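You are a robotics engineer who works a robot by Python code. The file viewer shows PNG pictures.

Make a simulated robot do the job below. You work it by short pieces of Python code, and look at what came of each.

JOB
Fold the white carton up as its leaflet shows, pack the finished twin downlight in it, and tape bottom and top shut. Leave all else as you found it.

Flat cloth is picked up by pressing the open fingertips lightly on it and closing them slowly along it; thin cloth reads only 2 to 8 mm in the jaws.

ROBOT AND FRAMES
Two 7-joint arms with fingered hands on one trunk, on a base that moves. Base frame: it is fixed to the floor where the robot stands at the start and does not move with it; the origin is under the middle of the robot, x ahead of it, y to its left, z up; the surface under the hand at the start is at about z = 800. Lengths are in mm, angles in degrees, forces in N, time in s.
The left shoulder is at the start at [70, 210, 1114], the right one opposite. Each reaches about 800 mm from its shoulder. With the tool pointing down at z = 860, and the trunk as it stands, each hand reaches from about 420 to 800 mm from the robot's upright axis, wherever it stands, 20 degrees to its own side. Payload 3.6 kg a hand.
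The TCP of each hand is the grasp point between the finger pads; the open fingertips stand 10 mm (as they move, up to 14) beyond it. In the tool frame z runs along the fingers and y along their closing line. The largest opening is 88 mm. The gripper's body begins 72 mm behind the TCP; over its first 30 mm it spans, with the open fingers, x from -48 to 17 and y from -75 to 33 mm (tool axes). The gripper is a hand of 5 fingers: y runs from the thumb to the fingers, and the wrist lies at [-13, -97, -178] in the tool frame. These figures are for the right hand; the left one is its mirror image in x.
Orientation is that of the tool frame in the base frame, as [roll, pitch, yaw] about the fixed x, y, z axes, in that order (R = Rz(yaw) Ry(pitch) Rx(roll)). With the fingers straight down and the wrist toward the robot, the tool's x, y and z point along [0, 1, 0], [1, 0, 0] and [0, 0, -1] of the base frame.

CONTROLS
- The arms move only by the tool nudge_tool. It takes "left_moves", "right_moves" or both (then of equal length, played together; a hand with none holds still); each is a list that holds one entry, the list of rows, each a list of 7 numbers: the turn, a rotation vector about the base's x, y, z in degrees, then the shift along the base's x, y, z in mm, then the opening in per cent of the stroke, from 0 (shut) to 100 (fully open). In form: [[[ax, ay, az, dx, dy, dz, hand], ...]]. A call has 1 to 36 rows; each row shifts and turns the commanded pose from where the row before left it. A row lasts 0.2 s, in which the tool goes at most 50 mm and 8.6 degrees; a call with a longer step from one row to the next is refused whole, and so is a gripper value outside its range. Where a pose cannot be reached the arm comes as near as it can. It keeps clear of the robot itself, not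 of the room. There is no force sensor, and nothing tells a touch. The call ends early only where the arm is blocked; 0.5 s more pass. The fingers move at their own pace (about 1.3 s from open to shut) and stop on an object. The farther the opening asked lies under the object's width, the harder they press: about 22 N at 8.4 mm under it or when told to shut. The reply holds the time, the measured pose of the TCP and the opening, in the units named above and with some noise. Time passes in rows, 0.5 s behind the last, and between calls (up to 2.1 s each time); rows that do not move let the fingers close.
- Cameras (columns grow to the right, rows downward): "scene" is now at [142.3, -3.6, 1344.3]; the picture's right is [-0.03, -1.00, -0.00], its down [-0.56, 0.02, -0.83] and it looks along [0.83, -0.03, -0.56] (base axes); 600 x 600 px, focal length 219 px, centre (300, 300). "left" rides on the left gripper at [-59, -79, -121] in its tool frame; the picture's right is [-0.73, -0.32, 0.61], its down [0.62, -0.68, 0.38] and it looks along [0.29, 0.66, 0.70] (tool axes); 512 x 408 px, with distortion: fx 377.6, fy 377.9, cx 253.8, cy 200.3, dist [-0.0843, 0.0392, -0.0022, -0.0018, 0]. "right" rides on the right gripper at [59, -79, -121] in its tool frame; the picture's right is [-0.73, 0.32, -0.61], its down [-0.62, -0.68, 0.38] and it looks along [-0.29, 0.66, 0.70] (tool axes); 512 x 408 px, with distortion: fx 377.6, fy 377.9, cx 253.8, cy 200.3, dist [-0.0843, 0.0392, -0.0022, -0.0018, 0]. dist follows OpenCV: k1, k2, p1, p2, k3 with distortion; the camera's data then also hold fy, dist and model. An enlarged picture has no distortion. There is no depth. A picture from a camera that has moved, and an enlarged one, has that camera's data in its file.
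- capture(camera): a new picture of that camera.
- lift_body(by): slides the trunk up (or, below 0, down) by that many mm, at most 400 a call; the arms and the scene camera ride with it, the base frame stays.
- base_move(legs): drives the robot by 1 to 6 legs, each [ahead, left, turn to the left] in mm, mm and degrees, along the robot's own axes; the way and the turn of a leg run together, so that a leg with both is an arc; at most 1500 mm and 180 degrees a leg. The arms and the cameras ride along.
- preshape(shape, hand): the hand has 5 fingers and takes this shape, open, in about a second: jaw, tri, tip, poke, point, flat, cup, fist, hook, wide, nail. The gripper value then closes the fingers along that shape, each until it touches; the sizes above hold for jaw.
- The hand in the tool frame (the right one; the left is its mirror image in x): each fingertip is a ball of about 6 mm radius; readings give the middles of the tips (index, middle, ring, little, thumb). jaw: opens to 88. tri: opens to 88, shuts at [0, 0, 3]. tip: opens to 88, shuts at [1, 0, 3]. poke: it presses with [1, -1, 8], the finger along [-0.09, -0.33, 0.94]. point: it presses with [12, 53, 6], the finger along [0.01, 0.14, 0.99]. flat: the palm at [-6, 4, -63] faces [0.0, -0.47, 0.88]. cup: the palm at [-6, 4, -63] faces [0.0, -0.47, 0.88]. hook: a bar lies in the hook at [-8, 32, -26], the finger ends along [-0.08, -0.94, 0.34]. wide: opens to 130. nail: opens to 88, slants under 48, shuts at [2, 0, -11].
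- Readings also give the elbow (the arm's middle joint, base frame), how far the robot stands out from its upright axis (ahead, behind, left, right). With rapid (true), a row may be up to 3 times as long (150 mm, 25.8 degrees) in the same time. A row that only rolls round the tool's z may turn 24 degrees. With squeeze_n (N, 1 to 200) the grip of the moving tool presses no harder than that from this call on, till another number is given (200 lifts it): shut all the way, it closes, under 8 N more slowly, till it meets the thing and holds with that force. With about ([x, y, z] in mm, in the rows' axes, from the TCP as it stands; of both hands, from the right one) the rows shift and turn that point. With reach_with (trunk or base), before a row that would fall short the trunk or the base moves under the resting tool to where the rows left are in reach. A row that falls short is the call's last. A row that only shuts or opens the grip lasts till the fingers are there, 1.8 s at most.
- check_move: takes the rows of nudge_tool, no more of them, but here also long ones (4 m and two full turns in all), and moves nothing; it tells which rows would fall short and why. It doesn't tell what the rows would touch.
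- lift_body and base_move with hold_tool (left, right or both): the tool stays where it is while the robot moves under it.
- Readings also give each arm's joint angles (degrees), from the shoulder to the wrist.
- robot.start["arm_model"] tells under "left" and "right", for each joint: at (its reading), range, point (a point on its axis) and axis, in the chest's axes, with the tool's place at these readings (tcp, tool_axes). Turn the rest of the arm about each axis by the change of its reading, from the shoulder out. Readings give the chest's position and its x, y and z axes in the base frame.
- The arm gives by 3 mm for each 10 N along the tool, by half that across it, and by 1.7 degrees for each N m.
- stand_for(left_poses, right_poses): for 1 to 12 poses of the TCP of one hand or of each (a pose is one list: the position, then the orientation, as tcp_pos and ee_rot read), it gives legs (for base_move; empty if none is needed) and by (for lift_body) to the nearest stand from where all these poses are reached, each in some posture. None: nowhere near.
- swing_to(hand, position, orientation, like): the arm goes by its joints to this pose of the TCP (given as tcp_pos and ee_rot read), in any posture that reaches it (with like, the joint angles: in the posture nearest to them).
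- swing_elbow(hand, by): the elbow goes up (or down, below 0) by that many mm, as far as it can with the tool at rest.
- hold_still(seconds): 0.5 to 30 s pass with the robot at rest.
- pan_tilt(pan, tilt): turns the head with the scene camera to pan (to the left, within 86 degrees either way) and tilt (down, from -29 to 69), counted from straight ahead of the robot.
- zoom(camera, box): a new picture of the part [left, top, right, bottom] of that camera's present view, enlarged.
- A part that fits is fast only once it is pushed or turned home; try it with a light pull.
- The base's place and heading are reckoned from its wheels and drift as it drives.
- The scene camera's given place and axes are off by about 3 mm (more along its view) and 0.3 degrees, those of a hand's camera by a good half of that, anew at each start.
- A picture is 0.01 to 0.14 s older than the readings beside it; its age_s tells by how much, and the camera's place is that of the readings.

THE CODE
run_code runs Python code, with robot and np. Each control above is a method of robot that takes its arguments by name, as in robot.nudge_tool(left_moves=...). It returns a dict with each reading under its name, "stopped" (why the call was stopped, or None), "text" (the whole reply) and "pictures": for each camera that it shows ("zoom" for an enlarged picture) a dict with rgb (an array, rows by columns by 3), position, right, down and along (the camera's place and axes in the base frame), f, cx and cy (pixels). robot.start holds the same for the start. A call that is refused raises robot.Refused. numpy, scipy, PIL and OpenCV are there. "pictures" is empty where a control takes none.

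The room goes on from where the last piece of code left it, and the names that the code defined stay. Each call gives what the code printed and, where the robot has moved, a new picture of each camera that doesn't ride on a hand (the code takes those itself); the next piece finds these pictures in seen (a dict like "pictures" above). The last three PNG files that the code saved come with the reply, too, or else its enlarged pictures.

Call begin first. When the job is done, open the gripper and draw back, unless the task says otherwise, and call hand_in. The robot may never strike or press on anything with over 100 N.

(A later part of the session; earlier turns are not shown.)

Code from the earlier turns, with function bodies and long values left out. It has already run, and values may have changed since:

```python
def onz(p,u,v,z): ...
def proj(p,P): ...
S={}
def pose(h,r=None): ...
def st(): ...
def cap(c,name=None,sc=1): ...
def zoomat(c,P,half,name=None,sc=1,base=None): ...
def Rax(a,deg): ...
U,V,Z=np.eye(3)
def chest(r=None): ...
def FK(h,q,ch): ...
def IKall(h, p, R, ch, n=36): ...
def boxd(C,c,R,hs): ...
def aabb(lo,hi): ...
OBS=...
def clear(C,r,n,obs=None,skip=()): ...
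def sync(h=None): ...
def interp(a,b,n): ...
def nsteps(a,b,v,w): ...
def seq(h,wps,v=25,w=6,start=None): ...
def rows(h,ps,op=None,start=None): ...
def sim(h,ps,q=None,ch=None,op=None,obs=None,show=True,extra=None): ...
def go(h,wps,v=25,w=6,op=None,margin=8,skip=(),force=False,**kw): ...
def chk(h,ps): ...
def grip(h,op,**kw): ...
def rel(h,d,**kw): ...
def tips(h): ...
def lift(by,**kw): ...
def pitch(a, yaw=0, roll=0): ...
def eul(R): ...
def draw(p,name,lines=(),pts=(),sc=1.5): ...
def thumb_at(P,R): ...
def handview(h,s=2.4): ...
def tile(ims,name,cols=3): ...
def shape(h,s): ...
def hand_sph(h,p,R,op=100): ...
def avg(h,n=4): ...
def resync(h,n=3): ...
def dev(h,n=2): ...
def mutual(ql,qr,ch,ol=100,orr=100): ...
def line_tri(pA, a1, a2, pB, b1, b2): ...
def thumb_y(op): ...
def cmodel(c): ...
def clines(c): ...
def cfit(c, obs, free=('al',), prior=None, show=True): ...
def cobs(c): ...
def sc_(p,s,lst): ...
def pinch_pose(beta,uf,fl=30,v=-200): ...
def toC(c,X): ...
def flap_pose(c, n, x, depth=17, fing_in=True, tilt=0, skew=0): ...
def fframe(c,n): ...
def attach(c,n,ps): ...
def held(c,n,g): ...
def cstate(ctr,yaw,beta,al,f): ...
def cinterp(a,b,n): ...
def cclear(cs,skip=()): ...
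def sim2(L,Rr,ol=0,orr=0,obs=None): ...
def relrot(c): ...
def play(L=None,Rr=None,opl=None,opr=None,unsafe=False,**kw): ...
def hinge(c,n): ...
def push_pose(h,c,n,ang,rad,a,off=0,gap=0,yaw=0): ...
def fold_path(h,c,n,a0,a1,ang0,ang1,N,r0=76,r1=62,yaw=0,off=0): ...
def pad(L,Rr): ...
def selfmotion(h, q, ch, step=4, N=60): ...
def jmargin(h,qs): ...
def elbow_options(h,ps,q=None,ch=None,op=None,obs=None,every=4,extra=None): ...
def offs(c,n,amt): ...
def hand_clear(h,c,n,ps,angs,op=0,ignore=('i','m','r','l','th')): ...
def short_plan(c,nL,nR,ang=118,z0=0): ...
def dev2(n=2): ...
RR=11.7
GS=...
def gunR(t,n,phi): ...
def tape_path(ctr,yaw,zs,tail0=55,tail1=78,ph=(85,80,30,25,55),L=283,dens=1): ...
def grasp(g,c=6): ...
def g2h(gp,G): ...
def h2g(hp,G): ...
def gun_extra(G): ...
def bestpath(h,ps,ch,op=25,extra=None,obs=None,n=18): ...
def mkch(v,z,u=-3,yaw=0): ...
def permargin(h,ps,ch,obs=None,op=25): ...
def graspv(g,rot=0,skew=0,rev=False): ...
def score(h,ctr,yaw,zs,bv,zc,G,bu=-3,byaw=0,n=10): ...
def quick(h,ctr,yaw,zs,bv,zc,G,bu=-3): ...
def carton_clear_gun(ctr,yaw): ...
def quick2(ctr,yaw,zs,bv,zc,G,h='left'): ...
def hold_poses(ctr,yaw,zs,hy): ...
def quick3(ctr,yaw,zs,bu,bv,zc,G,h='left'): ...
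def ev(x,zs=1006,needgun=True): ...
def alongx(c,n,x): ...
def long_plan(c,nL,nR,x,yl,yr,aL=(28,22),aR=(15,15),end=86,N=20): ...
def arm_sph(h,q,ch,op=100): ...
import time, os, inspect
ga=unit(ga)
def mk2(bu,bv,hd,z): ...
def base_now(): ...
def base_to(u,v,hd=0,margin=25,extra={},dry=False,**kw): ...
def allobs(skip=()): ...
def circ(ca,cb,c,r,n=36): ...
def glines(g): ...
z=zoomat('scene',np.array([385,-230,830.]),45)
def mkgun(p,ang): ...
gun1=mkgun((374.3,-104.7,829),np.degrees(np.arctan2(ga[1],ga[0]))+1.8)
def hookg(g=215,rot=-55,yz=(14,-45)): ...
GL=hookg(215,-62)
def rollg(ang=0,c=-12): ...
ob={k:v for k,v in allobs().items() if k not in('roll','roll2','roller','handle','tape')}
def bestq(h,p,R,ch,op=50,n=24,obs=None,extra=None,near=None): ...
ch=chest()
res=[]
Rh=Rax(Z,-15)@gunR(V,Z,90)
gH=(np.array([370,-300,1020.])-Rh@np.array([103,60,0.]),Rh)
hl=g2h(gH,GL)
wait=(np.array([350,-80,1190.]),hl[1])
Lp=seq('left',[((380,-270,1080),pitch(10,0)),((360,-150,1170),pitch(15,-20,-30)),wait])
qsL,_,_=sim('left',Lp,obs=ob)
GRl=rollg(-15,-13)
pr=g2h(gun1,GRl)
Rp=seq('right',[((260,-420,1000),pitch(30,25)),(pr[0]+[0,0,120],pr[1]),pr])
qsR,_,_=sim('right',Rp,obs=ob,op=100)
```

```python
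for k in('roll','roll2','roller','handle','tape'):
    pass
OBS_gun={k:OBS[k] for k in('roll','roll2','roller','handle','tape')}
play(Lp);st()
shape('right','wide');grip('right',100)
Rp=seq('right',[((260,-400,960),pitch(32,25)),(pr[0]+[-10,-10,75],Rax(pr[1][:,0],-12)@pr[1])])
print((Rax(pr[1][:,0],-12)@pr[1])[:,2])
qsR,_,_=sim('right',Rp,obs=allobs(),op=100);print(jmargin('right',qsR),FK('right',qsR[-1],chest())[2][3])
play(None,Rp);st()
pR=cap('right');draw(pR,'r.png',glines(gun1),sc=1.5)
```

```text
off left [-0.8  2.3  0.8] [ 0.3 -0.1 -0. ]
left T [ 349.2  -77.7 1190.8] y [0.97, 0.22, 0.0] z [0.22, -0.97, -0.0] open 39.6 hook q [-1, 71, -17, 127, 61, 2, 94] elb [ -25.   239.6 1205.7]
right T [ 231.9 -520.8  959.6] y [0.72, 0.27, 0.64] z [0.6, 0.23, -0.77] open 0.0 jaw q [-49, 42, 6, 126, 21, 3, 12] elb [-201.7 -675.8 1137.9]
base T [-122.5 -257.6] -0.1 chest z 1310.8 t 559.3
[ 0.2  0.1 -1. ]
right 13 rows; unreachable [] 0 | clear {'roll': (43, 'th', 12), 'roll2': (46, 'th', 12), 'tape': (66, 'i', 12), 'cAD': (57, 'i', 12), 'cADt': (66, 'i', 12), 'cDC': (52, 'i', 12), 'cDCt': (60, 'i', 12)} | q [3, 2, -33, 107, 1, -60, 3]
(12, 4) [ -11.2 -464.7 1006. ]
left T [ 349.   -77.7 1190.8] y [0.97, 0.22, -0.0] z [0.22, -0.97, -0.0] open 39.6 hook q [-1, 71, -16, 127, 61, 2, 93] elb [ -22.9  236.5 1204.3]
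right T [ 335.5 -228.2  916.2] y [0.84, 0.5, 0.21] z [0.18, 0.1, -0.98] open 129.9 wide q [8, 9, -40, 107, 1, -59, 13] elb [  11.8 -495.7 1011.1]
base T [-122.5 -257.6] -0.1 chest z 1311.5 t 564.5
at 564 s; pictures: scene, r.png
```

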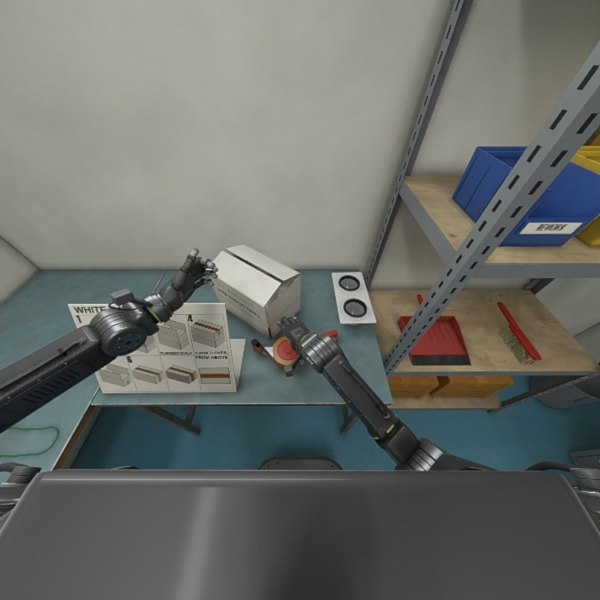

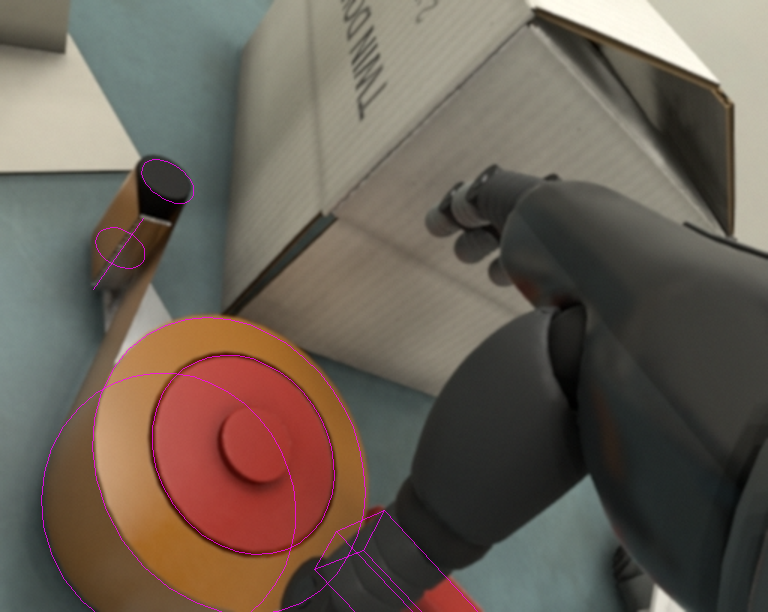

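```python
GRl=rollg(-8,-7);pr=g2h(gun1,GRl);print(pr[0])
SK=('roll','roll2','roller','handle','tape')
grip('right',95)
go('right',[(pr[0]+[0,0,35],pr[1]),pr],v=10,skip=SK)
print(dev('right',3),S['right_opening'],np.round(S['right_fingertips']).tolist())
grip('right',0,squeeze_n=200);print(S['right_opening'],np.round(S['right_fingertips']).tolist(),dev('right',3))
pR=cap('right');draw(pR,'r.png',glines(gun1),sc=1.5)
rel('right',[0,0,25],v=5,skip=SK);print(S['right_opening'],np.round(S['right_fingertips']).tolist(),dev('right',3))
g=h2g(pose('right'),GRl)
pR=cap('right');draw(pR,'b.png',glines(g),sc=1.5)
z=zoomat('scene',np.array([385,-240,850.]),50);draw(z,'a.png',glines(g),sc=1.3)
```

```text
[ 344.3 -220.1  836. ]
 off right [ 1.4  1.9 -0.9] [-0.3 -0.2 -0. ]
(array([0.3, 0.1, 1.5]), array([-0.3,  0.1,  0.2])) 124.2 [[6.0, 67.0, -10.0], [-10.0, 68.0, -8.0], [-23.0, 68.0, -11.0], [-39.0, 64.0, -30.0], [0.0, -70.0, -13.0]]
115.9 [[5.0, 62.0, -6.0], [-9.0, 56.0, -0.0], [-23.0, 55.0, -2.0], [-36.0, 53.0, -19.0], [-1.0, -68.0, -11.0]] (array([ 0.3,  2.3, -0.5]), array([-0.2,  0.2,  0.1]))
87.1 [[5.0, 47.0, 2.0], [-9.0, 45.0, 4.0], [-23.0, 54.0, -2.0], [-36.0, 46.0, -15.0], [0.0, -46.0, 0.0]] (array([1. , 0.3, 1.3]), array([-0.3, -0. ,  0.1]))
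at 575 s; pictures: scene, r.png, b.png, a.png
```

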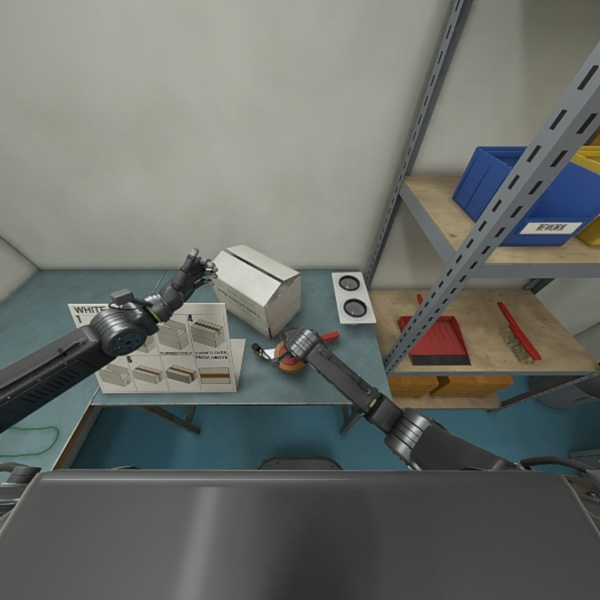

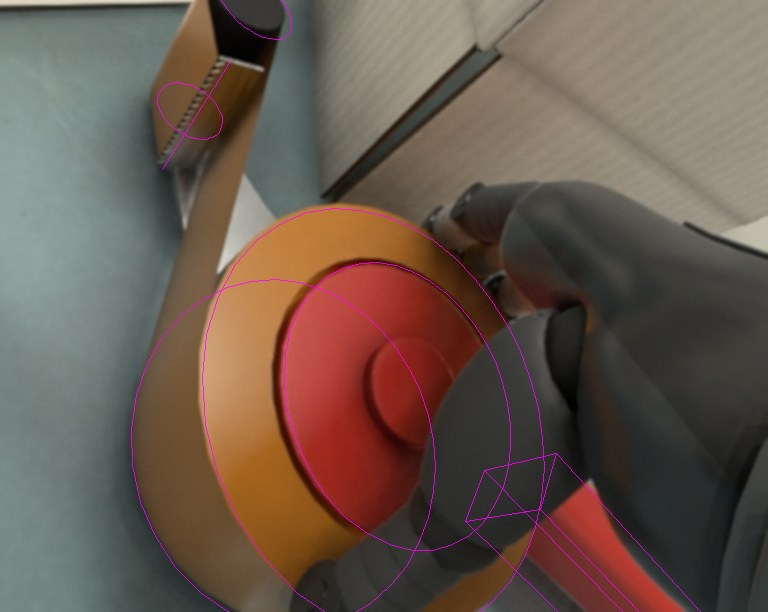

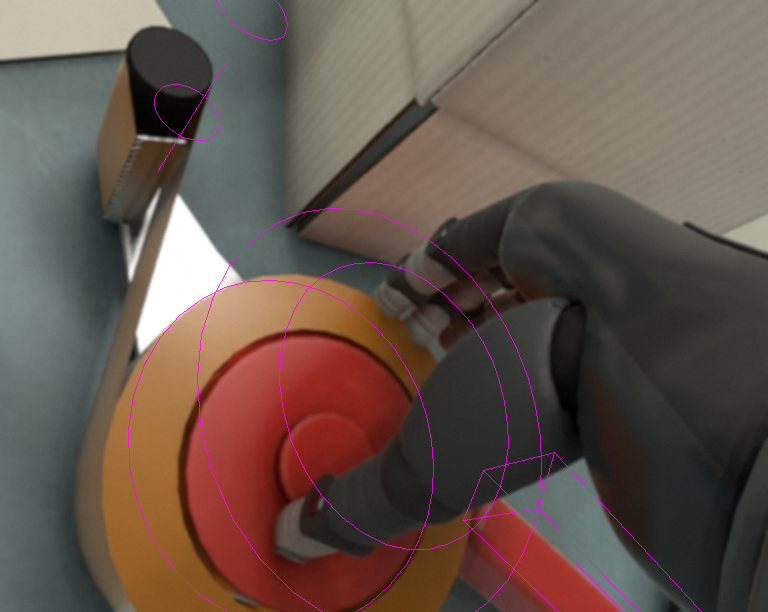

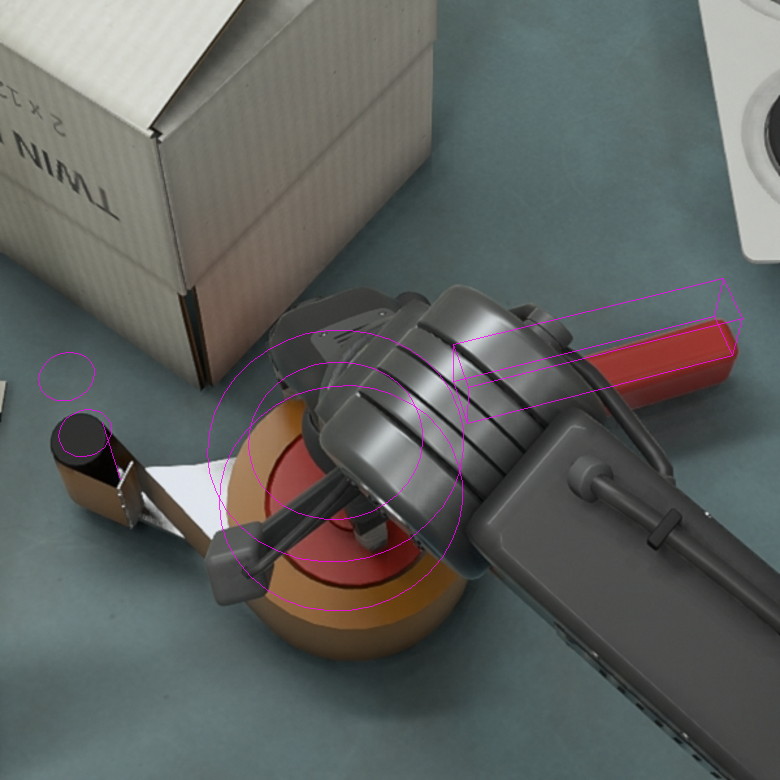

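```python
grip('right',90)
go('right',[((330,-300,930),pitch(20,16))],skip=SK)
shape('right','hook');grip('right',100)
go('right',[((370,-320,885),pitch(28,16))],skip=SK);st()
pR=cap('right');draw(pR,'r.png',glines(gun1),sc=1.5)
z=zoomat('scene',np.array([385,-240,850.]),50);draw(z,'a.png',glines(gun1),sc=1.3)
```

```text
off right [1.4 2.2 0.2] [-0.2  0.2 -0. ]
left T [ 350.4  -77.4 1190.4] y [0.97, 0.22, -0.0] z [0.22, -0.97, -0.0] open 39.6 hook q [-1, 71, -17, 127, 61, 2, 93] elb [ -25.1  236.4 1205.7]
right T [ 370.7 -319.7  884.8] y [0.85, 0.25, 0.46] z [0.45, 0.12, -0.89] open 40.0 hook q [2, 20, -38, 103, -23, -35, 44] elb [ -17.9 -557.1 1019.7]
base T [-122.5 -257.6] -0.1 chest z 1311.2 t 581.8
at 582 s; pictures: scene, r.png, a.png
```

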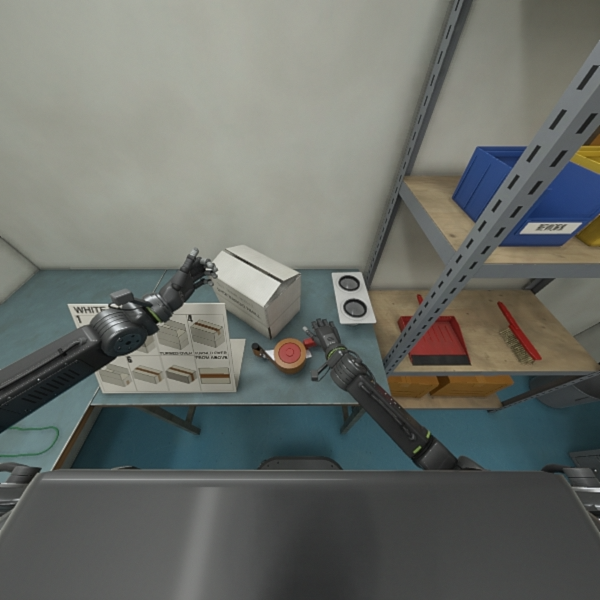

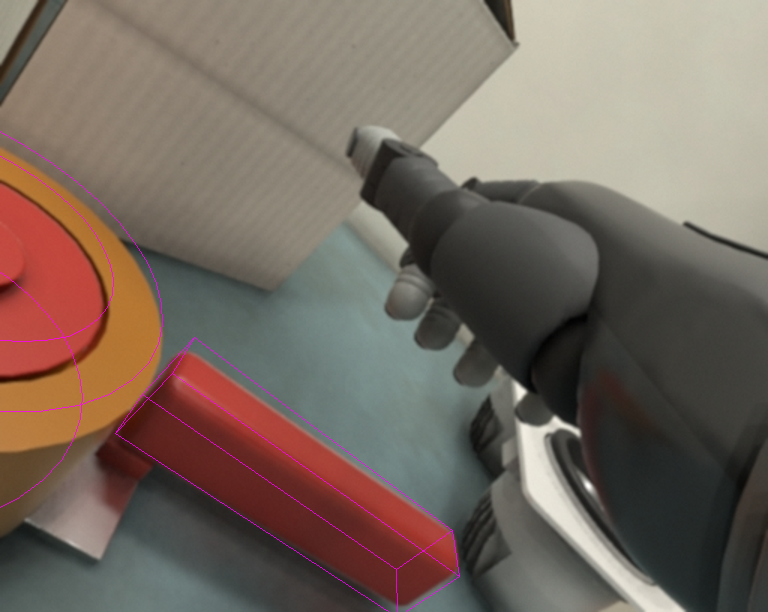

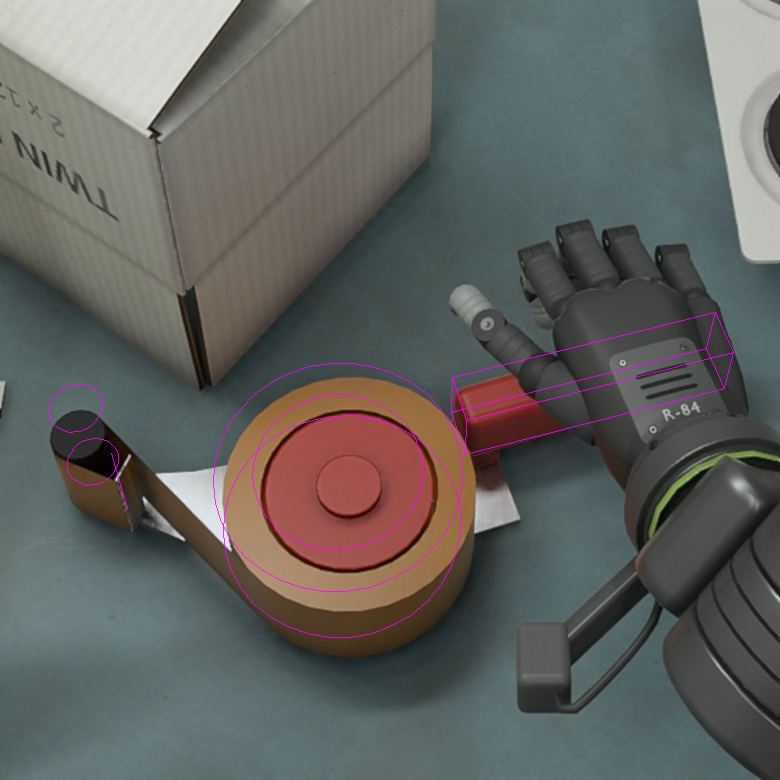

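```python
r_=onz(z,78/1.3,436/1.3,855);h_=onz(z,349/1.3,486/1.3,861);print(r_,h_)
d=h_-r_;ang=np.degrees(np.arctan2(d[1],d[0]))-(np.degrees(np.arctan2(-220.5+104,343.9-374.2))-np.degrees(np.arctan2(gun1[1][1,0],gun1[1][0,0])))
gun2=mkgun((r_[0],r_[1]-0.7,829),ang);print(ang,gun2[0])
print('plate corner',(onz(pR,98/1.5,559/1.5,802)-gun2[0])@gun2[1],(onz(z,520/1.3,520/1.3,802)-gun2[0])@gun2[1])
draw(pR,'b.png',glines(gun2),sc=1.5)
def hookdirect(g,s0=12,pit=28,top=-15):
    R=graspv(g,pit)[1];pt=np.array([0,4,-63.])+s0*np.array([0,.883,.469]);return np.array([g,36,top],float)-R@pt,R
GD=hookdirect(218);pd=g2h(gun2,GD);print(pd[0],pd[1][:,2])
print(pd[0]+np.array(S['right_fingertips'])@pd[1].T)
go('right',[(pd[0]+[0,0,50],pd[1]),(pd[0]+[0,0,8],pd[1])],v=10,skip=SK+('table',))
print(dev('right',3))
pR=cap('right');draw(pR,'r.png',glines(gun2),sc=1.5)
```

```text
[ 360.2 -107.7  855. ] [ 333.8 -225.3  861. ]
-72.44661372400623 [ 360.2 -108.4  829. ]
plate corner [178.5  70.4  27. ] [178.2  70.7  27. ]
[ 405.  -322.9  786.5] [ 0.4  0.1 -0.9]
[[ 420.  -310.7  812. ]
 [ 429.3 -324.3  809.1]
 [ 428.6 -340.5  809.3]
 [ 420.5 -358.8  818. ]
 [ 411.2 -276.7  837.4]]
 off right [0.4 1.5 3.9] [0.6 0.2 0. ]
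(array([-0.3,  1.5,  4.8]), array([ 0.7,  0.1, -0.2]))
at 586 s; pictures: scene, b.png, r.png
```

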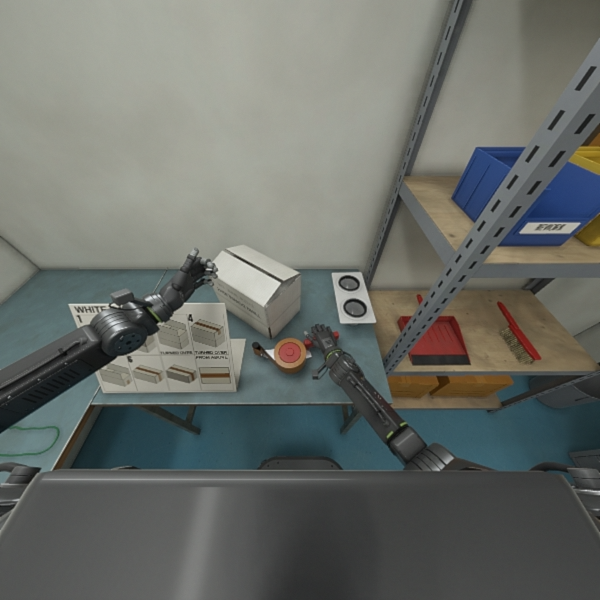

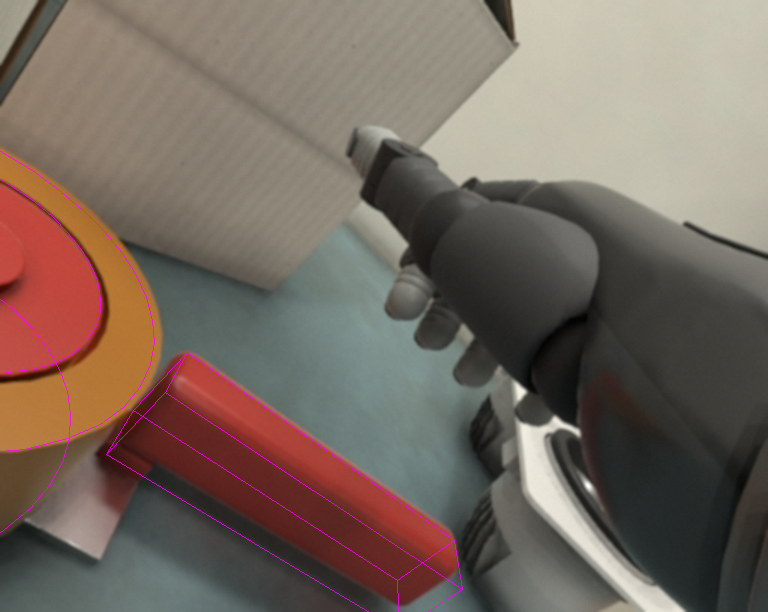

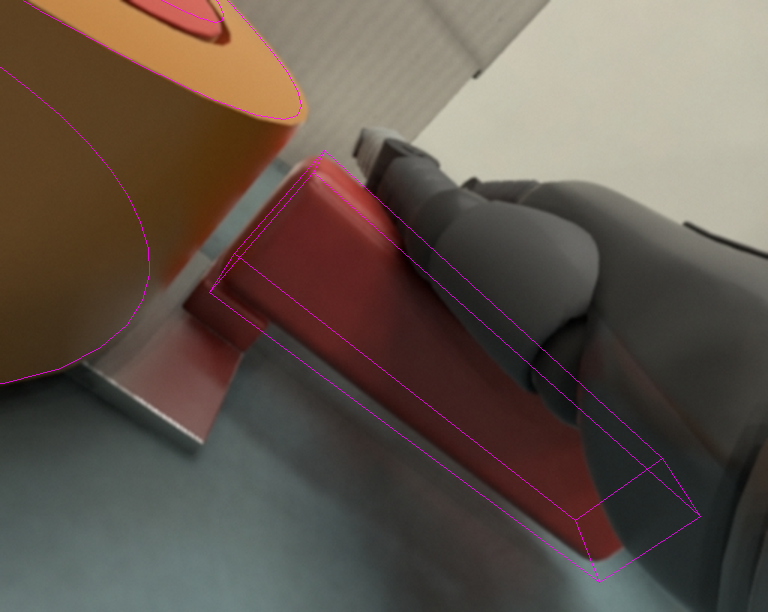

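```python
rel('right',[0,0,75],v=15,skip=SK+('table',))
shape('right','jaw');grip('right',52)
def knife(g=180,sg=45,c=-5,rot=0):
    R=Rax(V,-sg)@graspv(g,rot)[1];return np.array([g,36,c],float),R
GK=knife(180,44);print(GK[1].round(2));pk=g2h(gun2,GK);print(pk[0],pk[1][:,2])
Rp=seq('right',[(pk[0]+[0,0,70],pk[1]),(pk[0]+[0,0,12],pk[1])],v=12)
qsR,_,_=sim('right',Rp,obs=allobs(SK),op=52);print(jmargin('right',qsR),FK('right',qsR[-1],chest())[2][3])
C,r,n=hand_sph('right',*pk,52);print([(a,np.round((c_-gun2[0])@gun2[1]).tolist()) for a,c_ in zip(n,C)])
```

```text
[[-0.7  0.  -0.7]
 [ 0.  -1.   0. ]
 [-0.7  0.   0.7]]
[ 380.2 -290.9  834. ] [-0.2  0.7 -0.7]
right 14 rows; unreachable [] 0 | clear {'table': (23, 'r', 13), 'shelf': (41, 'fa3', 8), 'dl': (22, 'k2', 12)} | q [34, 31, -66, 73, 94, -23, 1]
(46, 2) [ 111.7 -601.  1088. ]
[('i', [175.0, 7.0, -7.0]), ('m', [184.0, 7.0, 3.0]), ('r', [197.0, 7.0, 11.0]), ('l', [215.0, 7.0, 11.0]), ('th', [179.0, 65.0, -4.0]), ('pip1', [199.0, -3.0, -28.0]), ('pip2', [210.0, -6.0, -18.0]), ('pip3', [228.0, -3.0, -12.0]), ('pp1', [213.0, 5.0, -43.0]), ('pp2', [240.0, 7.0, -24.0]), ('k1', [227.0, 16.0, -58.0]), ('k2', [257.0, 22.0, -35.0]), ('thIP', [192.0, 70.0, -17.0]), ('thMCP', [211.0, 72.0, -37.0]), ('th3', [222.0, 63.0, -53.0]), ('palm1', [234.0, 36.0, -61.0]), ('palm2', [257.0, 36.0, -42.0]), ('palm3', [244.0, 58.0, -68.0]), ('palm4', [262.0, 58.0, -51.0]), ('heel', [258.0, 78.0, -67.0]), ('flange', [274.0, 94.0, -84.0]), ('wrist', [313.0, 133.0, -124.0]), ('cam', [224.0, 120.0, -143.0])]
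at 590 s; pictures: scene
```

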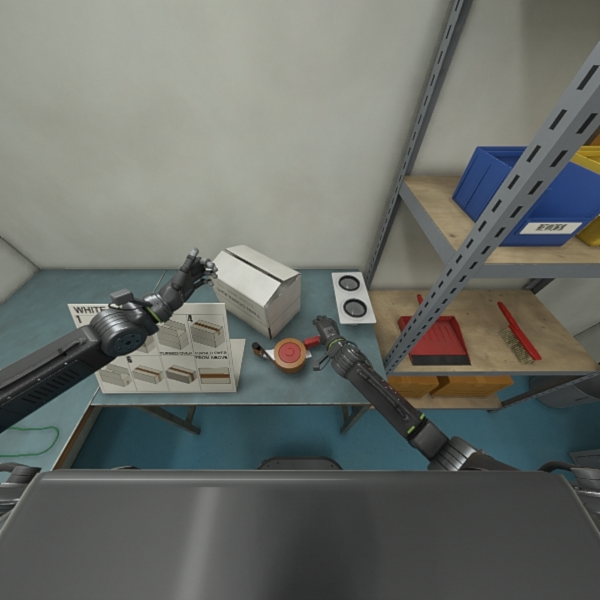

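```python
GK=knife(179,47,-5);pk=g2h(gun2,GK)
go('right',[(pk[0]+[0,0,70],pk[1]),(pk[0]+[0,0,12],pk[1])],v=12,skip=SK,op=52);print(dev('right',3))
go('right',[pk],v=4,skip=SK);print(dev('right',3))
pR=cap('right');draw(pR,'r.png',glines(gun2),sc=1.5)
grip('right',0,squeeze_n=200);print(S['right_opening'],np.round(S['right_fingertips']).tolist(),dev('right',3))
rel('right',[0,0,30],v=5,skip=SK);print(S['right_opening'],np.round(S['right_fingertips']).tolist(),dev('right',3))
g=h2g(pose('right'),GK)
pR=cap('right');draw(pR,'b.png',glines(g),sc=1.5)
z=zoomat('scene',np.array([365,-240,850.]),50);draw(z,'a.png',glines(g),sc=1.3)
```

```text
(array([-0.3,  1.6, -0.1]), array([-0.3,  0. ,  0.1]))
(array([1.1, 1.1, 0.1]), array([-0.5, -0. ,  0.1]))
19.3 [[4.0, 15.0, 1.0], [-8.0, 15.0, 3.0], [-22.0, 14.0, -0.0], [-36.0, 29.0, -10.0], [-0.0, -14.0, 3.0]] (array([ 0.7,  1.2, -0.2]), array([-0.3, -0. ,  0.2]))
16.4 [[4.0, 14.0, 3.0], [-8.0, 15.0, 3.0], [-22.0, 14.0, -0.0], [-36.0, 14.0, -10.0], [-0.0, -14.0, 3.0]] (array([-0.3,  0.1, -0.3]), array([-0.1,  0. ,  0. ]))
at 605 s; pictures: scene, r.png, b.png, a.png
```

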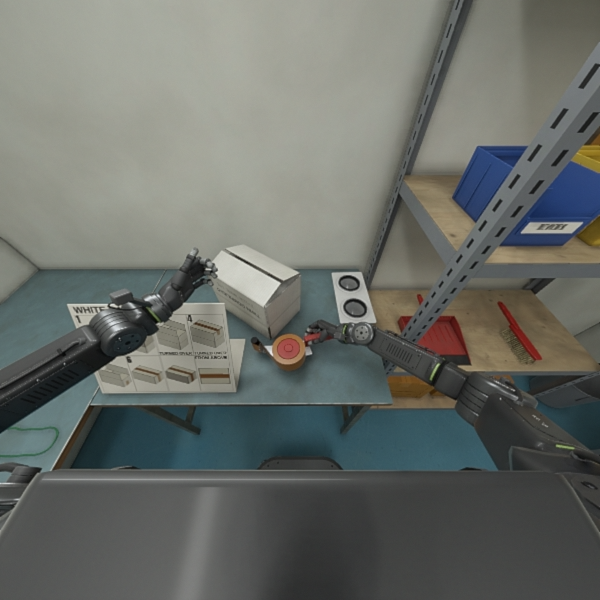

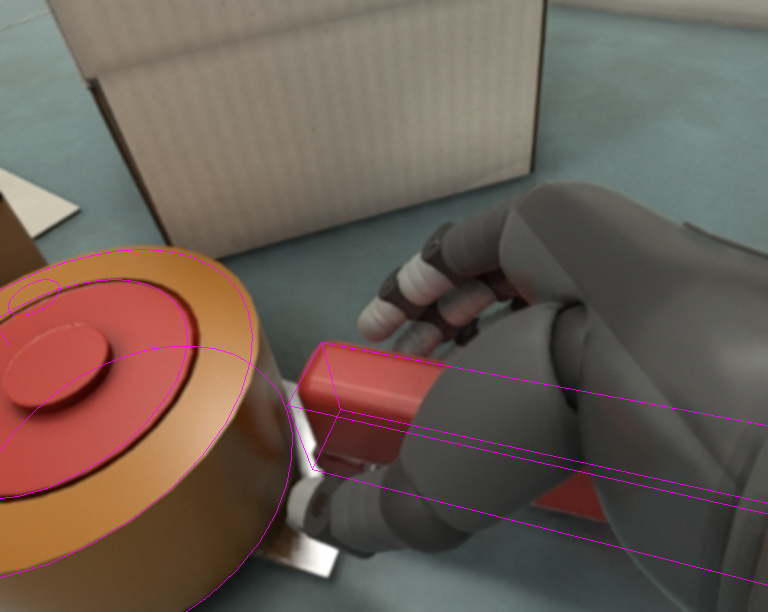

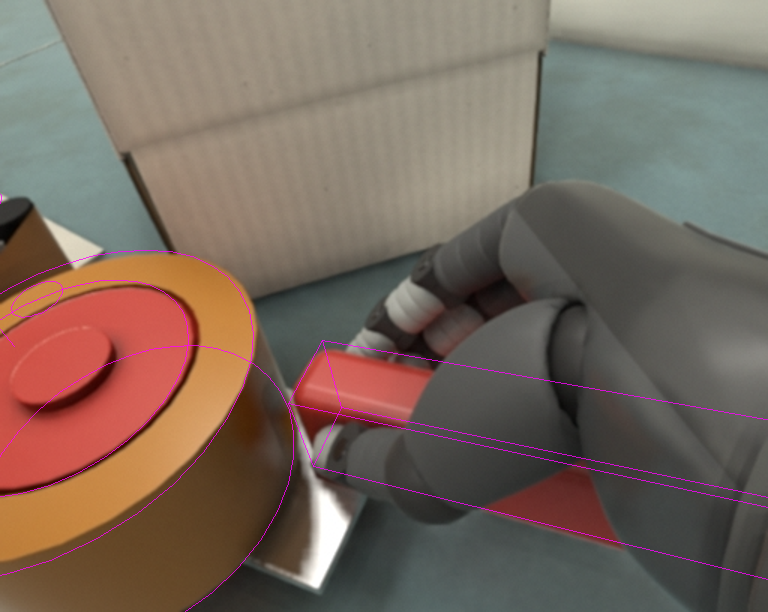

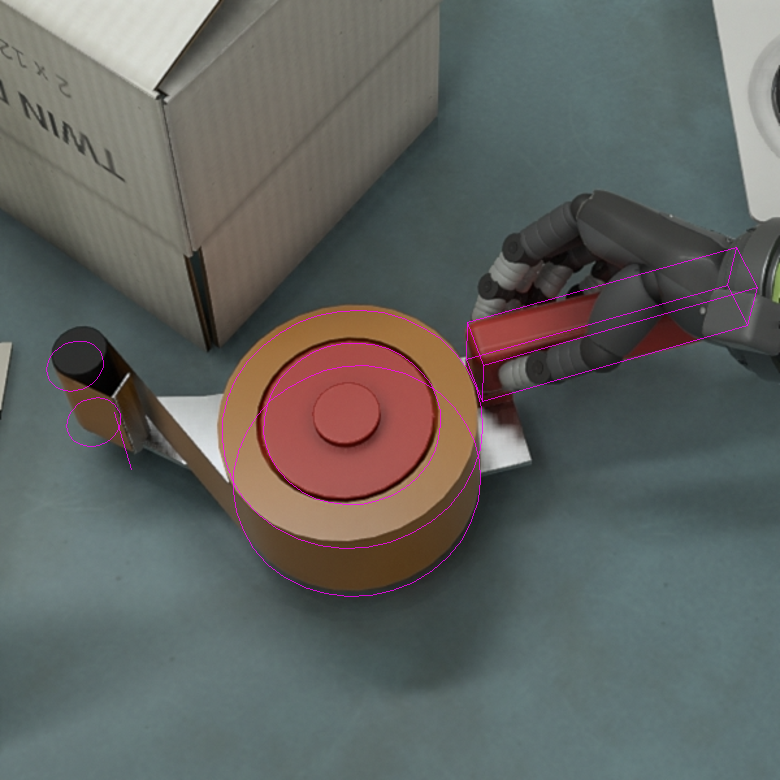

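```python
code=r'''
def keyposes(ctr,yaw,zs,ph=(85,70,35,30,55),tail0=55,tail1=78,L=283):
    t=Rax(Z,yaw)@V;o=np.array([ctr[0],ctr[1],zs])-t*L/2
    K=[(-RR,-tail0,ph[0]),(-RR,RR,ph[0]),(50,RR,ph[1]),(L+RR,RR,ph[2]),(L+RR,-tail1,ph[3]),(L+RR,-tail1,ph[4])]
    return [(o+s*t+z*Z,gunR(t,Z,f)) for s,z,f in K]
def holdpose(ctr,yaw,zs,s,c,psi,pt,rl=0):
    t=Rax(Z,yaw)@V;cv=np.cross(t,Z)
    return np.array([ctr[0],ctr[1],zs+8])+s*t+c*cv,pitch(pt,yaw+psi,rl)
def cbox(ctr,yaw,zs): return np.array([ctr[0],ctr[1],(zs+800)/2]),Rax(Z,yaw),np.array([90,142,(zs-800)/2])
def mind(C,r,obs): return min((float((boxd(C,*o)-r).min()),k) for k,o in obs.items())
def bq(h,p,R,ch,obs,op,n=20,other=None,branch=None):
    best=(-99,'none',None,None,None)
    for q,m,e in IKall(h,p,R,ch,n):
        jm=jmargin(h,[q])
        if 2.5*jm[0]<=best[0]: continue
        if branch is not None and not branch(q): continue
        C,r,nn=arm_sph(h,q,ch,op);d=mind(C[22:],r[22:],obs)
        d=min(d,(float(boxd(np.array([e]),ch[0]-[0,0,300],ch[1],np.array([130,150,380]))[0]-60),'body'))
        if other is not None: d=min(d,(float((np.linalg.norm(C[:,None]-other[0][None],axis=2)-r[:,None]-other[1][None]).min())+10,'other'))
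        sc=min((2.5*jm[0],'j%d'%jm[1]),d)
        if sc[0]>best[0]: best=(sc[0],sc[1],q,C,r)
    return best
def evalR(x,zs,G,OB,show=False,ph=(85,70,35,30,55)):
    cu,cv,yaw,bu,bv,hd,zc,psi,pt=x
    ch=(np.array([bu,bv,zc]),Rax(Z,hd));out=[]
    cb=cbox((cu,cv),yaw,zs);cor=cb[0]+np.array([[a,b,z_] for a in(-90,0,90) for b in(-142,-70,0,70,142) for z_ in(-cb[2][2]+5,cb[2][2])])@cb[1].T
    d=mind(cor,0,{k:v for k,v in OB.items() if k!='table'});out.append((d[0]+25,'carton-'+d[1]))
    out.append((cor[:,1].min()+538+10,'edge'));out.append((1402-zc+40,'trunk'));out.append((cor[:,0].min()-196,'edge'))
    bc=np.array([[222,227],[222,-227]])@Rax(Z,hd)[:2,:2].T+[bu,bv]
    out.append((110-bu+40 if bc[:,1].min()>-480 else 200-bc[:,0].max()+20,'base'))
    o2=dict(OB);o2['carton']=cb;CC=[];rr=[]
    for i,g in enumerate(keyposes((cu,cv),yaw,zs,ph)):
        Cg=g[0]+GS[:,:3]@g[1].T;d=mind(Cg,GS[:,3],OB);out.append((d[0]+10,f'gun{i}-'+d[1]))
        hp=g2h(g,G);C,r,n=hand_sph('right',*hp,20);d=mind(C,r,o2);out.append((d[0]+5,f'hand{i}-'+d[1]))
        if min(out)[0]<-30 and not show: return min(out)[0]-30,min(out)
        b=bq('right',*hp,ch,o2,20,branch=RBR);out.append((b[0],f'R{i}-'+b[1]))
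        if show: print(i,b[:2],b[2] is not None and b[2].round().tolist())
        if b[2] is None: return -99+i,out[-1]
        CC+=[b[3],Cg];rr+=[b[4],GS[:,3]]
    t=Rax(Z,yaw)@V
    for f in(.33,.66):
        for j in(0,1): CC.append(CC[4+j]*(1-f)+CC[6+j]*f);rr.append(rr[4+j])
    for nm,s,c,oth in(('a',10,0,(np.vstack(CC[:4]),np.concatenate(rr[:4]))),('b',0,66,(np.vstack(CC),np.concatenate(rr)))):
        hp=holdpose((cu,cv),yaw,zs,s,c,psi,pt);C,r,n=hand_sph('left',*hp,0);d=mind(C,r,OB);out.append((d[0]+5,f'lh{nm}-'+d[1]))
        b=bq('left',*hp,ch,o2,0,other=oth);out.append((b[0],f'L{nm}-'+b[1]))
        if show: print(nm,b[:2],b[2] is not None and b[2].round().tolist())
    v=np.array([o[0] for o in out]);m=v.min()
    if show: print([(round(a),b) for a,b in sorted(out)[:8]])
    return m-6*np.log(np.exp(-(v-m)/6).sum()),min(out)
RBR=None
def search(f,x0,sig,T=60,seed=0):
    rng=np.random.default_rng(seed);x=np.array(x0,float);fx=f(x);t0=time.time();k=1.;n=0
    while time.time()-t0<T:
        y=x+k*np.array(sig)*rng.normal(size=len(x))*(rng.random(len(x))<0.6);fy=f(y);n+=1
        if fy[0]>fx[0]: x,fx=y,fy;k=min(1.5,k*1.3)
        else: k=max(0.15,k*0.96)
    return x,fx,n
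'''
open('lib7.py','w').write(code);exec(code)
OB={k:OBS[k] for k in('table','wall','shelf','leaflet','leafback','brace','dl')}
t0=time.time();print(evalR([540,-230,45,0,-130,0,1395,-110,20],1004,GK,OB,True),time.time()-t0)
sig=[20,20,8,30,30,6,15,12,8]
for x0 in([540,-230,45,0,-130,0,1395,-110,20],[600,-220,10,40,-100,0,1395,-80,20]):
    x,fx,n=search(lambda x:evalR(x,1004,GK,OB),x0,sig,50);print(x.round().tolist(),fx,n);evalR(x,1004,GK,OB,True)
```

```text
0 (-99, 'none') False
(-99, (-99, 'R0-none')) 0.005052328109741211
[533.0, -230.0, 39.0, -20.0, -121.0, 1.0, 1397.0, -114.0, 22.0] (np.float64(-6.078912623785603), (-2.3118827366924606, 'gun4-leaflet')) 222
0 (12.5, 'j6') [90.0, 28.0, -142.0, 30.0, 11.0, 76.0, 9.0]
1 (12.5, 'j6') [96.0, 35.0, -125.0, 40.0, -9.0, 76.0, 20.0]
2 (10.704959956617728, 'shelf') [-61.0, 141.0, 36.0, 90.0, -16.0, 34.0, 28.0]
3 (32.5, 'j6') [105.0, -7.0, -117.0, 120.0, 53.0, -68.0, -19.0]
4 (12.5, 'j6') [84.0, -12.0, -125.0, 108.0, -142.0, 76.0, 158.0]
5 (57.5, 'j4') [92.0, 16.0, -119.0, 121.0, 39.0, -49.0, -25.0]
a (62.10343325375841, 'leaflet') [67.0, 11.0, -103.0, 60.0, -34.0, 20.0, 101.0]
b (23.81650769283563, 'other') [76.0, -2.0, -137.0, 35.0, 29.0, 37.0, 68.0]
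[(-2, 'gun4-leaflet'), (4, 'hand4-leaflet'), (11, 'R2-shelf'), (12, 'R0-j6'), (12, 'R1-j6'), (12, 'R4-j6'), (13, 'hand5-leaflet'), (20, 'carton-dl')]
[566.0, -229.0, 33.0, 42.0, -92.0, 12.0, 1364.0, -77.0, 17.0] (np.float64(-17.267458604586274), (-16.530601936088253, 'Lb-other')) 181
0 (22.5, 'j2') [-56.0, 138.0, -10.0, 73.0, 40.0, 64.0, -11.0]
1 (19.738627130973327, 'shelf') [-43.0, 130.0, -1.0, 76.0, 18.0, 62.0, 6.0]
2 (20.619061342521377, 'shelf') [-26.0, 129.0, 1.0, 111.0, -9.0, 27.0, 26.0]
3 (37.5, 'j2') [128.0, -8.0, -126.0, 129.0, 65.0, -57.0, 2.0]
4 (20.0, 'j2') [105.0, -15.0, -133.0, 118.0, 53.0, -70.0, 4.0]
5 (22.5, 'j4') [114.0, 15.0, -137.0, 135.0, 31.0, -48.0, 11.0]
a (50.0, 'j2') [64.0, -3.0, -98.0, 74.0, 28.0, -32.0, 49.0]
b (-16.530601936088253, 'other') [74.0, -8.0, -111.0, 58.0, 48.0, -16.0, 45.0]
[(-17, 'Lb-other'), (-1, 'hand4-leaflet'), (3, 'gun4-leaflet'), (20, 'R1-shelf'), (20, 'R4-j2'), (20, 'carton-dl'), (21, 'R2-shelf'), (21, 'hand0-shelf')]
at 605 s; pictures: none, as the robot has not moved
```

```python
shape('left','jaw');grip('left',0)
g=h2g(pose('right'),GK);hub=g[0]+g[1]@np.array([103,60,0.]);bdir=g[1][:,1];print(hub,bdir)
Rl=pitch(8,-45)
p0=hub+bdir*(53+32);p0[2]=hub[2]+4
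ob2=allobs(SK)
Lp=seq('left',[((300,-130,1120),pitch(10,-40,-35)),(p0+[0,0,110],Rl),(p0,Rl)])
qsL,_,_=sim('left',Lp,obs=ob2,op=0);print(jmargin('left',qsL),min(mutual(q,S['right_joint angles'],chest(),0,20) for q in qsL))
C,r,n=hand_sph('left',p0,Rl,0);print([(a,np.round((c_-g[0])@g[1]).tolist()) for a,c_ in zip(n,C)][:9])
```

```text
[ 333.7 -224.7  858.6] [-1.  -0.3  0. ]
left 26 rows; unreachable [(15, 5, 4), (16, 10, 7)] 2 | clear {'table': (53, 'm', 25), 'leaflet': (65, 'l', 6)} | q [70, 29, -128, 113, -7, -46, 95]
(1, 3) (78, 'pip1', 'cam')
[('i', [110.0, 147.0, -3.0]), ('m', [104.0, 135.0, -2.0]), ('r', [97.0, 122.0, -5.0]), ('l', [89.0, 112.0, -18.0]), ('th', [98.0, 148.0, -2.0]), ('pip1', [118.0, 139.0, -34.0]), ('pip2', [114.0, 126.0, -35.0]), ('pip3', [102.0, 112.0, -42.0]), ('pp1', [117.0, 141.0, -56.0])]
at 611 s; pictures: scene
```

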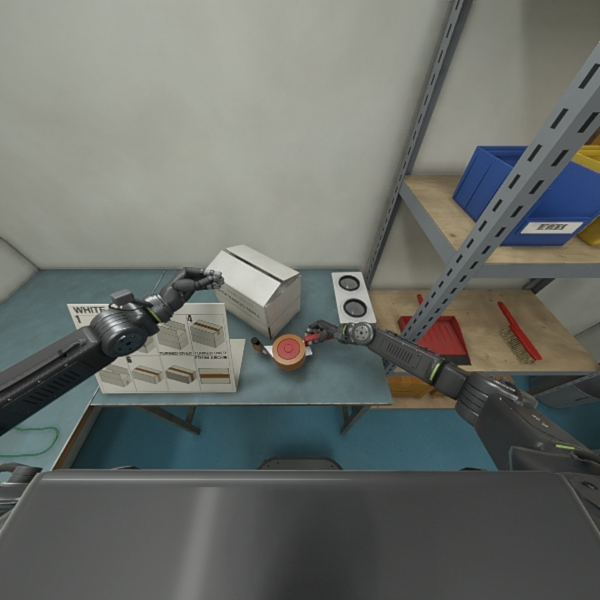

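```python
Rl=pitch(38,-15)
p0=hub+bdir*(53+28)+g[1][:,0]*8;p0[2]=hub[2]+2
Lp=seq('left',[((310,-140,1130),pitch(25,-35,-35)),(p0+[20,0,120],pitch(30,-25)),(p0+[0,0,50],Rl),(p0,Rl)])
qsL,bad,_=sim('left',Lp,obs=ob2,op=0);print(jmargin('left',qsL),min(mutual(q,S['right_joint angles'],chest(),0,20) for q in qsL))
C,r,n=hand_sph('left',p0,Rl,0);print([(a,np.round((c_-g[0])@g[1]).tolist()) for a,c_ in zip(n,C)][:9])
print(chk('left',Lp))
```

```text
left 25 rows; unreachable [] 0 | clear {'table': (49, 'th', 24)} | q [33, 27, -106, 103, -53, -76, 108]
(1, 3) (75, 'pip1', 'cam')
[('i', [118.0, 139.0, -3.0]), ('m', [107.0, 131.0, -3.0]), ('r', [94.0, 125.0, -5.0]), ('l', [79.0, 125.0, -15.0]), ('th', [109.0, 144.0, 3.0]), ('pip1', [112.0, 143.0, -36.0]), ('pip2', [101.0, 134.0, -38.0]), ('pip3', [82.0, 130.0, -43.0]), ('pp1', [106.0, 155.0, -54.0])]
every row is in reach
left fingertips at the last pose, as now bent (base frame): [[300.0, -214.0, 858.0], [303.0, -200.0, 859.0], [303.0, -186.0, 862.0], [299.0, -172.0, 871.0], [301.0, -207.0, 861.0]]
at 611 s; pictures: scene
```

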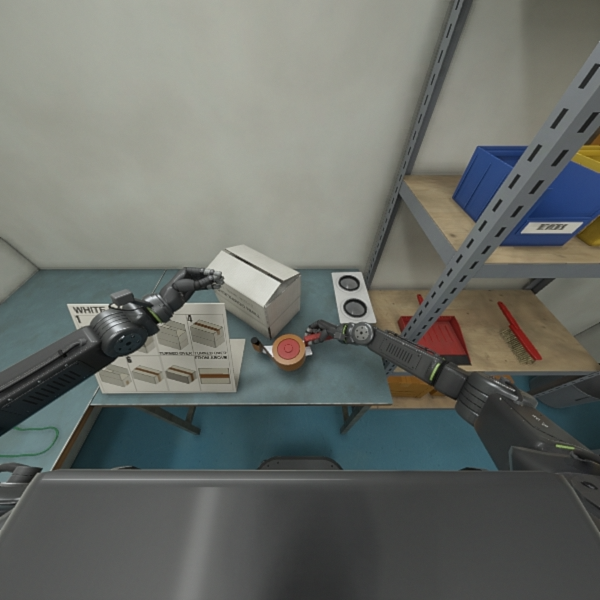

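```python
play(Lp);st()
import cv2
def rollerpos(zt,guess):
    zz=zoomat('scene',guess,14);im=zz['rgb'].astype(float).mean(2);uv=proj(zz,guess)[0]
    m=(cv2.GaussianBlur(im,(0,0),2)<50).astype(np.uint8);m=cv2.morphologyEx(m,cv2.MORPH_OPEN,np.ones((15,15),np.uint8))
    n,lab,stt,cen=cv2.connectedComponentsWithStats(m);k=1+int(np.argmin(np.linalg.norm(cen[1:]-uv,axis=1)))
    return onz(zz,*cen[k],zt),zz
rp0,zz=rollerpos(885,g[0]+[0,0,26]);print(rp0)
def rd(h,n=6):
    a,b=dev(h,n);return a,b
dR0=rd('right');dL0=rd('left');print(dR0,dL0)
for k in range(8):
    rel('left',-bdir*2.5,v=5,skip=SK)
    if k<2: continue
    dR=rd('right');dL=rd('left',2);rp,zz=rollerpos(885,g[0]+[0,0,26]);print(k,'roller',round((rp-rp0)@-bdir,1),'R dp',round((dR[0]-dR0[0])@-bdir,1),'R rot',(dR[1]-dR0[1]).round(2),np.round(S['right_fingertips'])[:,1].tolist())
    if (rp-rp0)@-bdir>14: break
z=zoomat('scene',np.array([345,-240,850.]),50);draw(z,'a.png',glines(g),sc=1.3)
```

```text
left T [ 259.7 -257.2  860.6] y [0.77, -0.2, 0.61] z [0.59, -0.15, -0.79] open 0.0 jaw q [25, 29, -97, 103, -56, -71, 103] elb [  66.2   75.1 1053.6]
right T [ 381.3 -289.7  862. ] y [0.95, 0.3, -0.0] z [-0.22, 0.7, -0.68] open 16.2 jaw q [35, 33, -66, 77, 97, -22, 2] elb [ 114.9 -607.1 1093.9]
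base T [-122.5 -257.6] -0.1 chest z 1310.8 t 617.4
[ 360.  -115.6  885. ]
(array([ 1.3,  0.3, -1.9]), array([-0.1,  0. ,  0. ])) (array([ 0.9, -0.3,  0.1]), array([0.1, 0.4, 0.3]))
2 roller 0.8 R dp 0.1 R rot [0. 0. 0.] [13.0, 14.0, 13.0, 11.0, -15.0]
3 roller 2.2 R dp 0.1 R rot [0.1 0.1 0.1] [13.0, 14.0, 13.0, 12.0, -16.0]
4 roller 4.8 R dp 0.2 R rot [ 0.1  0.1 -0.1] [13.0, 14.0, 13.0, 12.0, -15.0]
 off left [-2.1  1.  -1.4] [0.1 0.3 0.5]
5 roller 7.5 R dp 0.4 R rot [ 0.   0.2 -0.1] [15.0, 14.0, 13.0, 12.0, -15.0]
6 roller 10.1 R dp 1.4 R rot [ 0.   0.2 -0.2] [15.0, 14.0, 13.0, 11.0, -15.0]
7 roller 12.5 R dp 1.6 R rot [ 0.1  0.2 -0.2] [15.0, 14.0, 13.0, 11.0, -14.0]
at 653 s; pictures: scene, a.png
```

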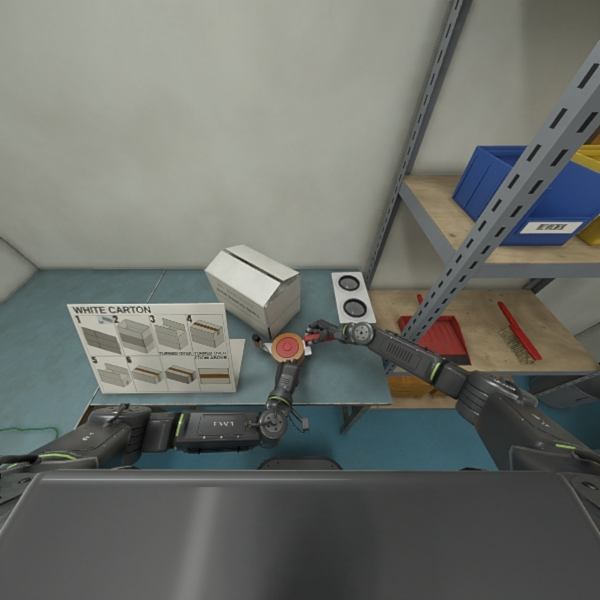

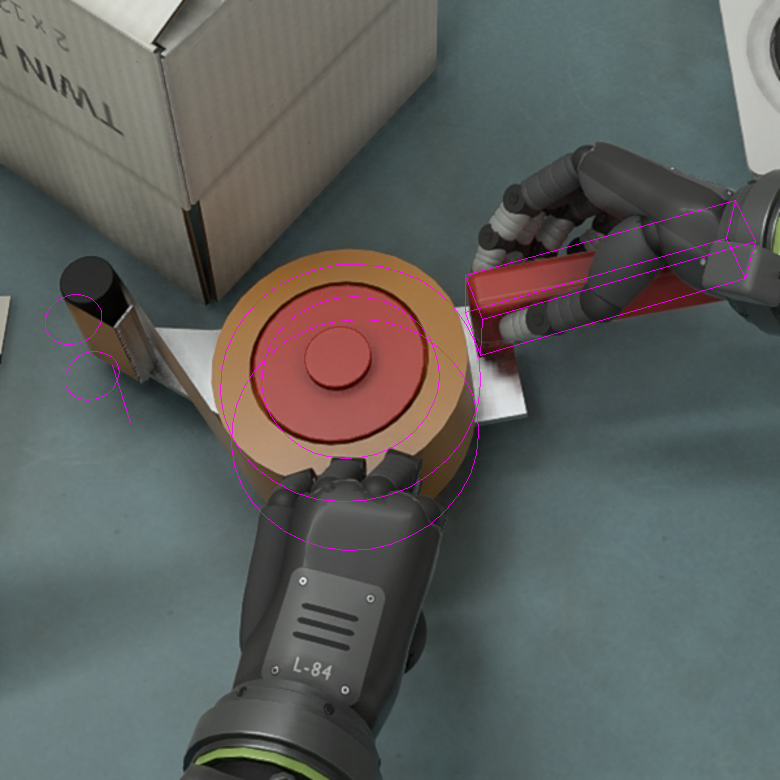

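```python
dL=rd('left');print('L',(dL[0]-dL0[0]).round(1),(dL[1]-dL0[1]).round(2),np.round(S['left_fingertips']).tolist())
np.set_printoptions(precision=2,suppress=True)
rel('left',bdir*22,v=5,skip=SK)
dR=rd('right');dL=rd('left');rp,zz=rollerpos(885,g[0]+[0,0,26]);print('roller',round((rp-rp0)@-bdir,1),'R dp',(dR[0]-dR0[0]),'R rot',(dR[1]-dR0[1]),'L',dL[0]-dL0[0],dL[1]-dL0[1],np.round(S['right_fingertips']).tolist(),np.round(S['left_fingertips']).tolist())
np.set_printoptions(precision=1,suppress=True)
z=zoomat('scene',np.array([345,-240,850.]),50);draw(z,'a.png',glines(g),sc=1.3)
```

```text
L [-1.5  0.9  1.1] [-0.  -0.1  0.2] [[-5.0, -3.0, 1.0], [7.0, 2.0, 3.0], [23.0, -1.0, -1.0], [36.0, 4.0, -10.0], [0.0, 7.0, -2.0]]
 off left [-0.91  2.33  0.2 ] [0.1  0.39 0.3 ]
roller 5.3 R dp [-0.43 -0.43 -0.1 ] R rot [-0.02  0.07 -0.03] L [-1.65  2.34  0.5 ] [0. 0. 0.] [[4.0, 14.0, 2.0], [-9.0, 14.0, 4.0], [-24.0, 13.0, -0.0], [-36.0, 12.0, -10.0], [-1.0, -15.0, 3.0]] [[-5.0, -3.0, 1.0], [7.0, 2.0, 3.0], [24.0, 2.0, -0.0], [36.0, 4.0, -10.0], [0.0, 7.0, -2.0]]
at 664 s; pictures: scene, a.png
```

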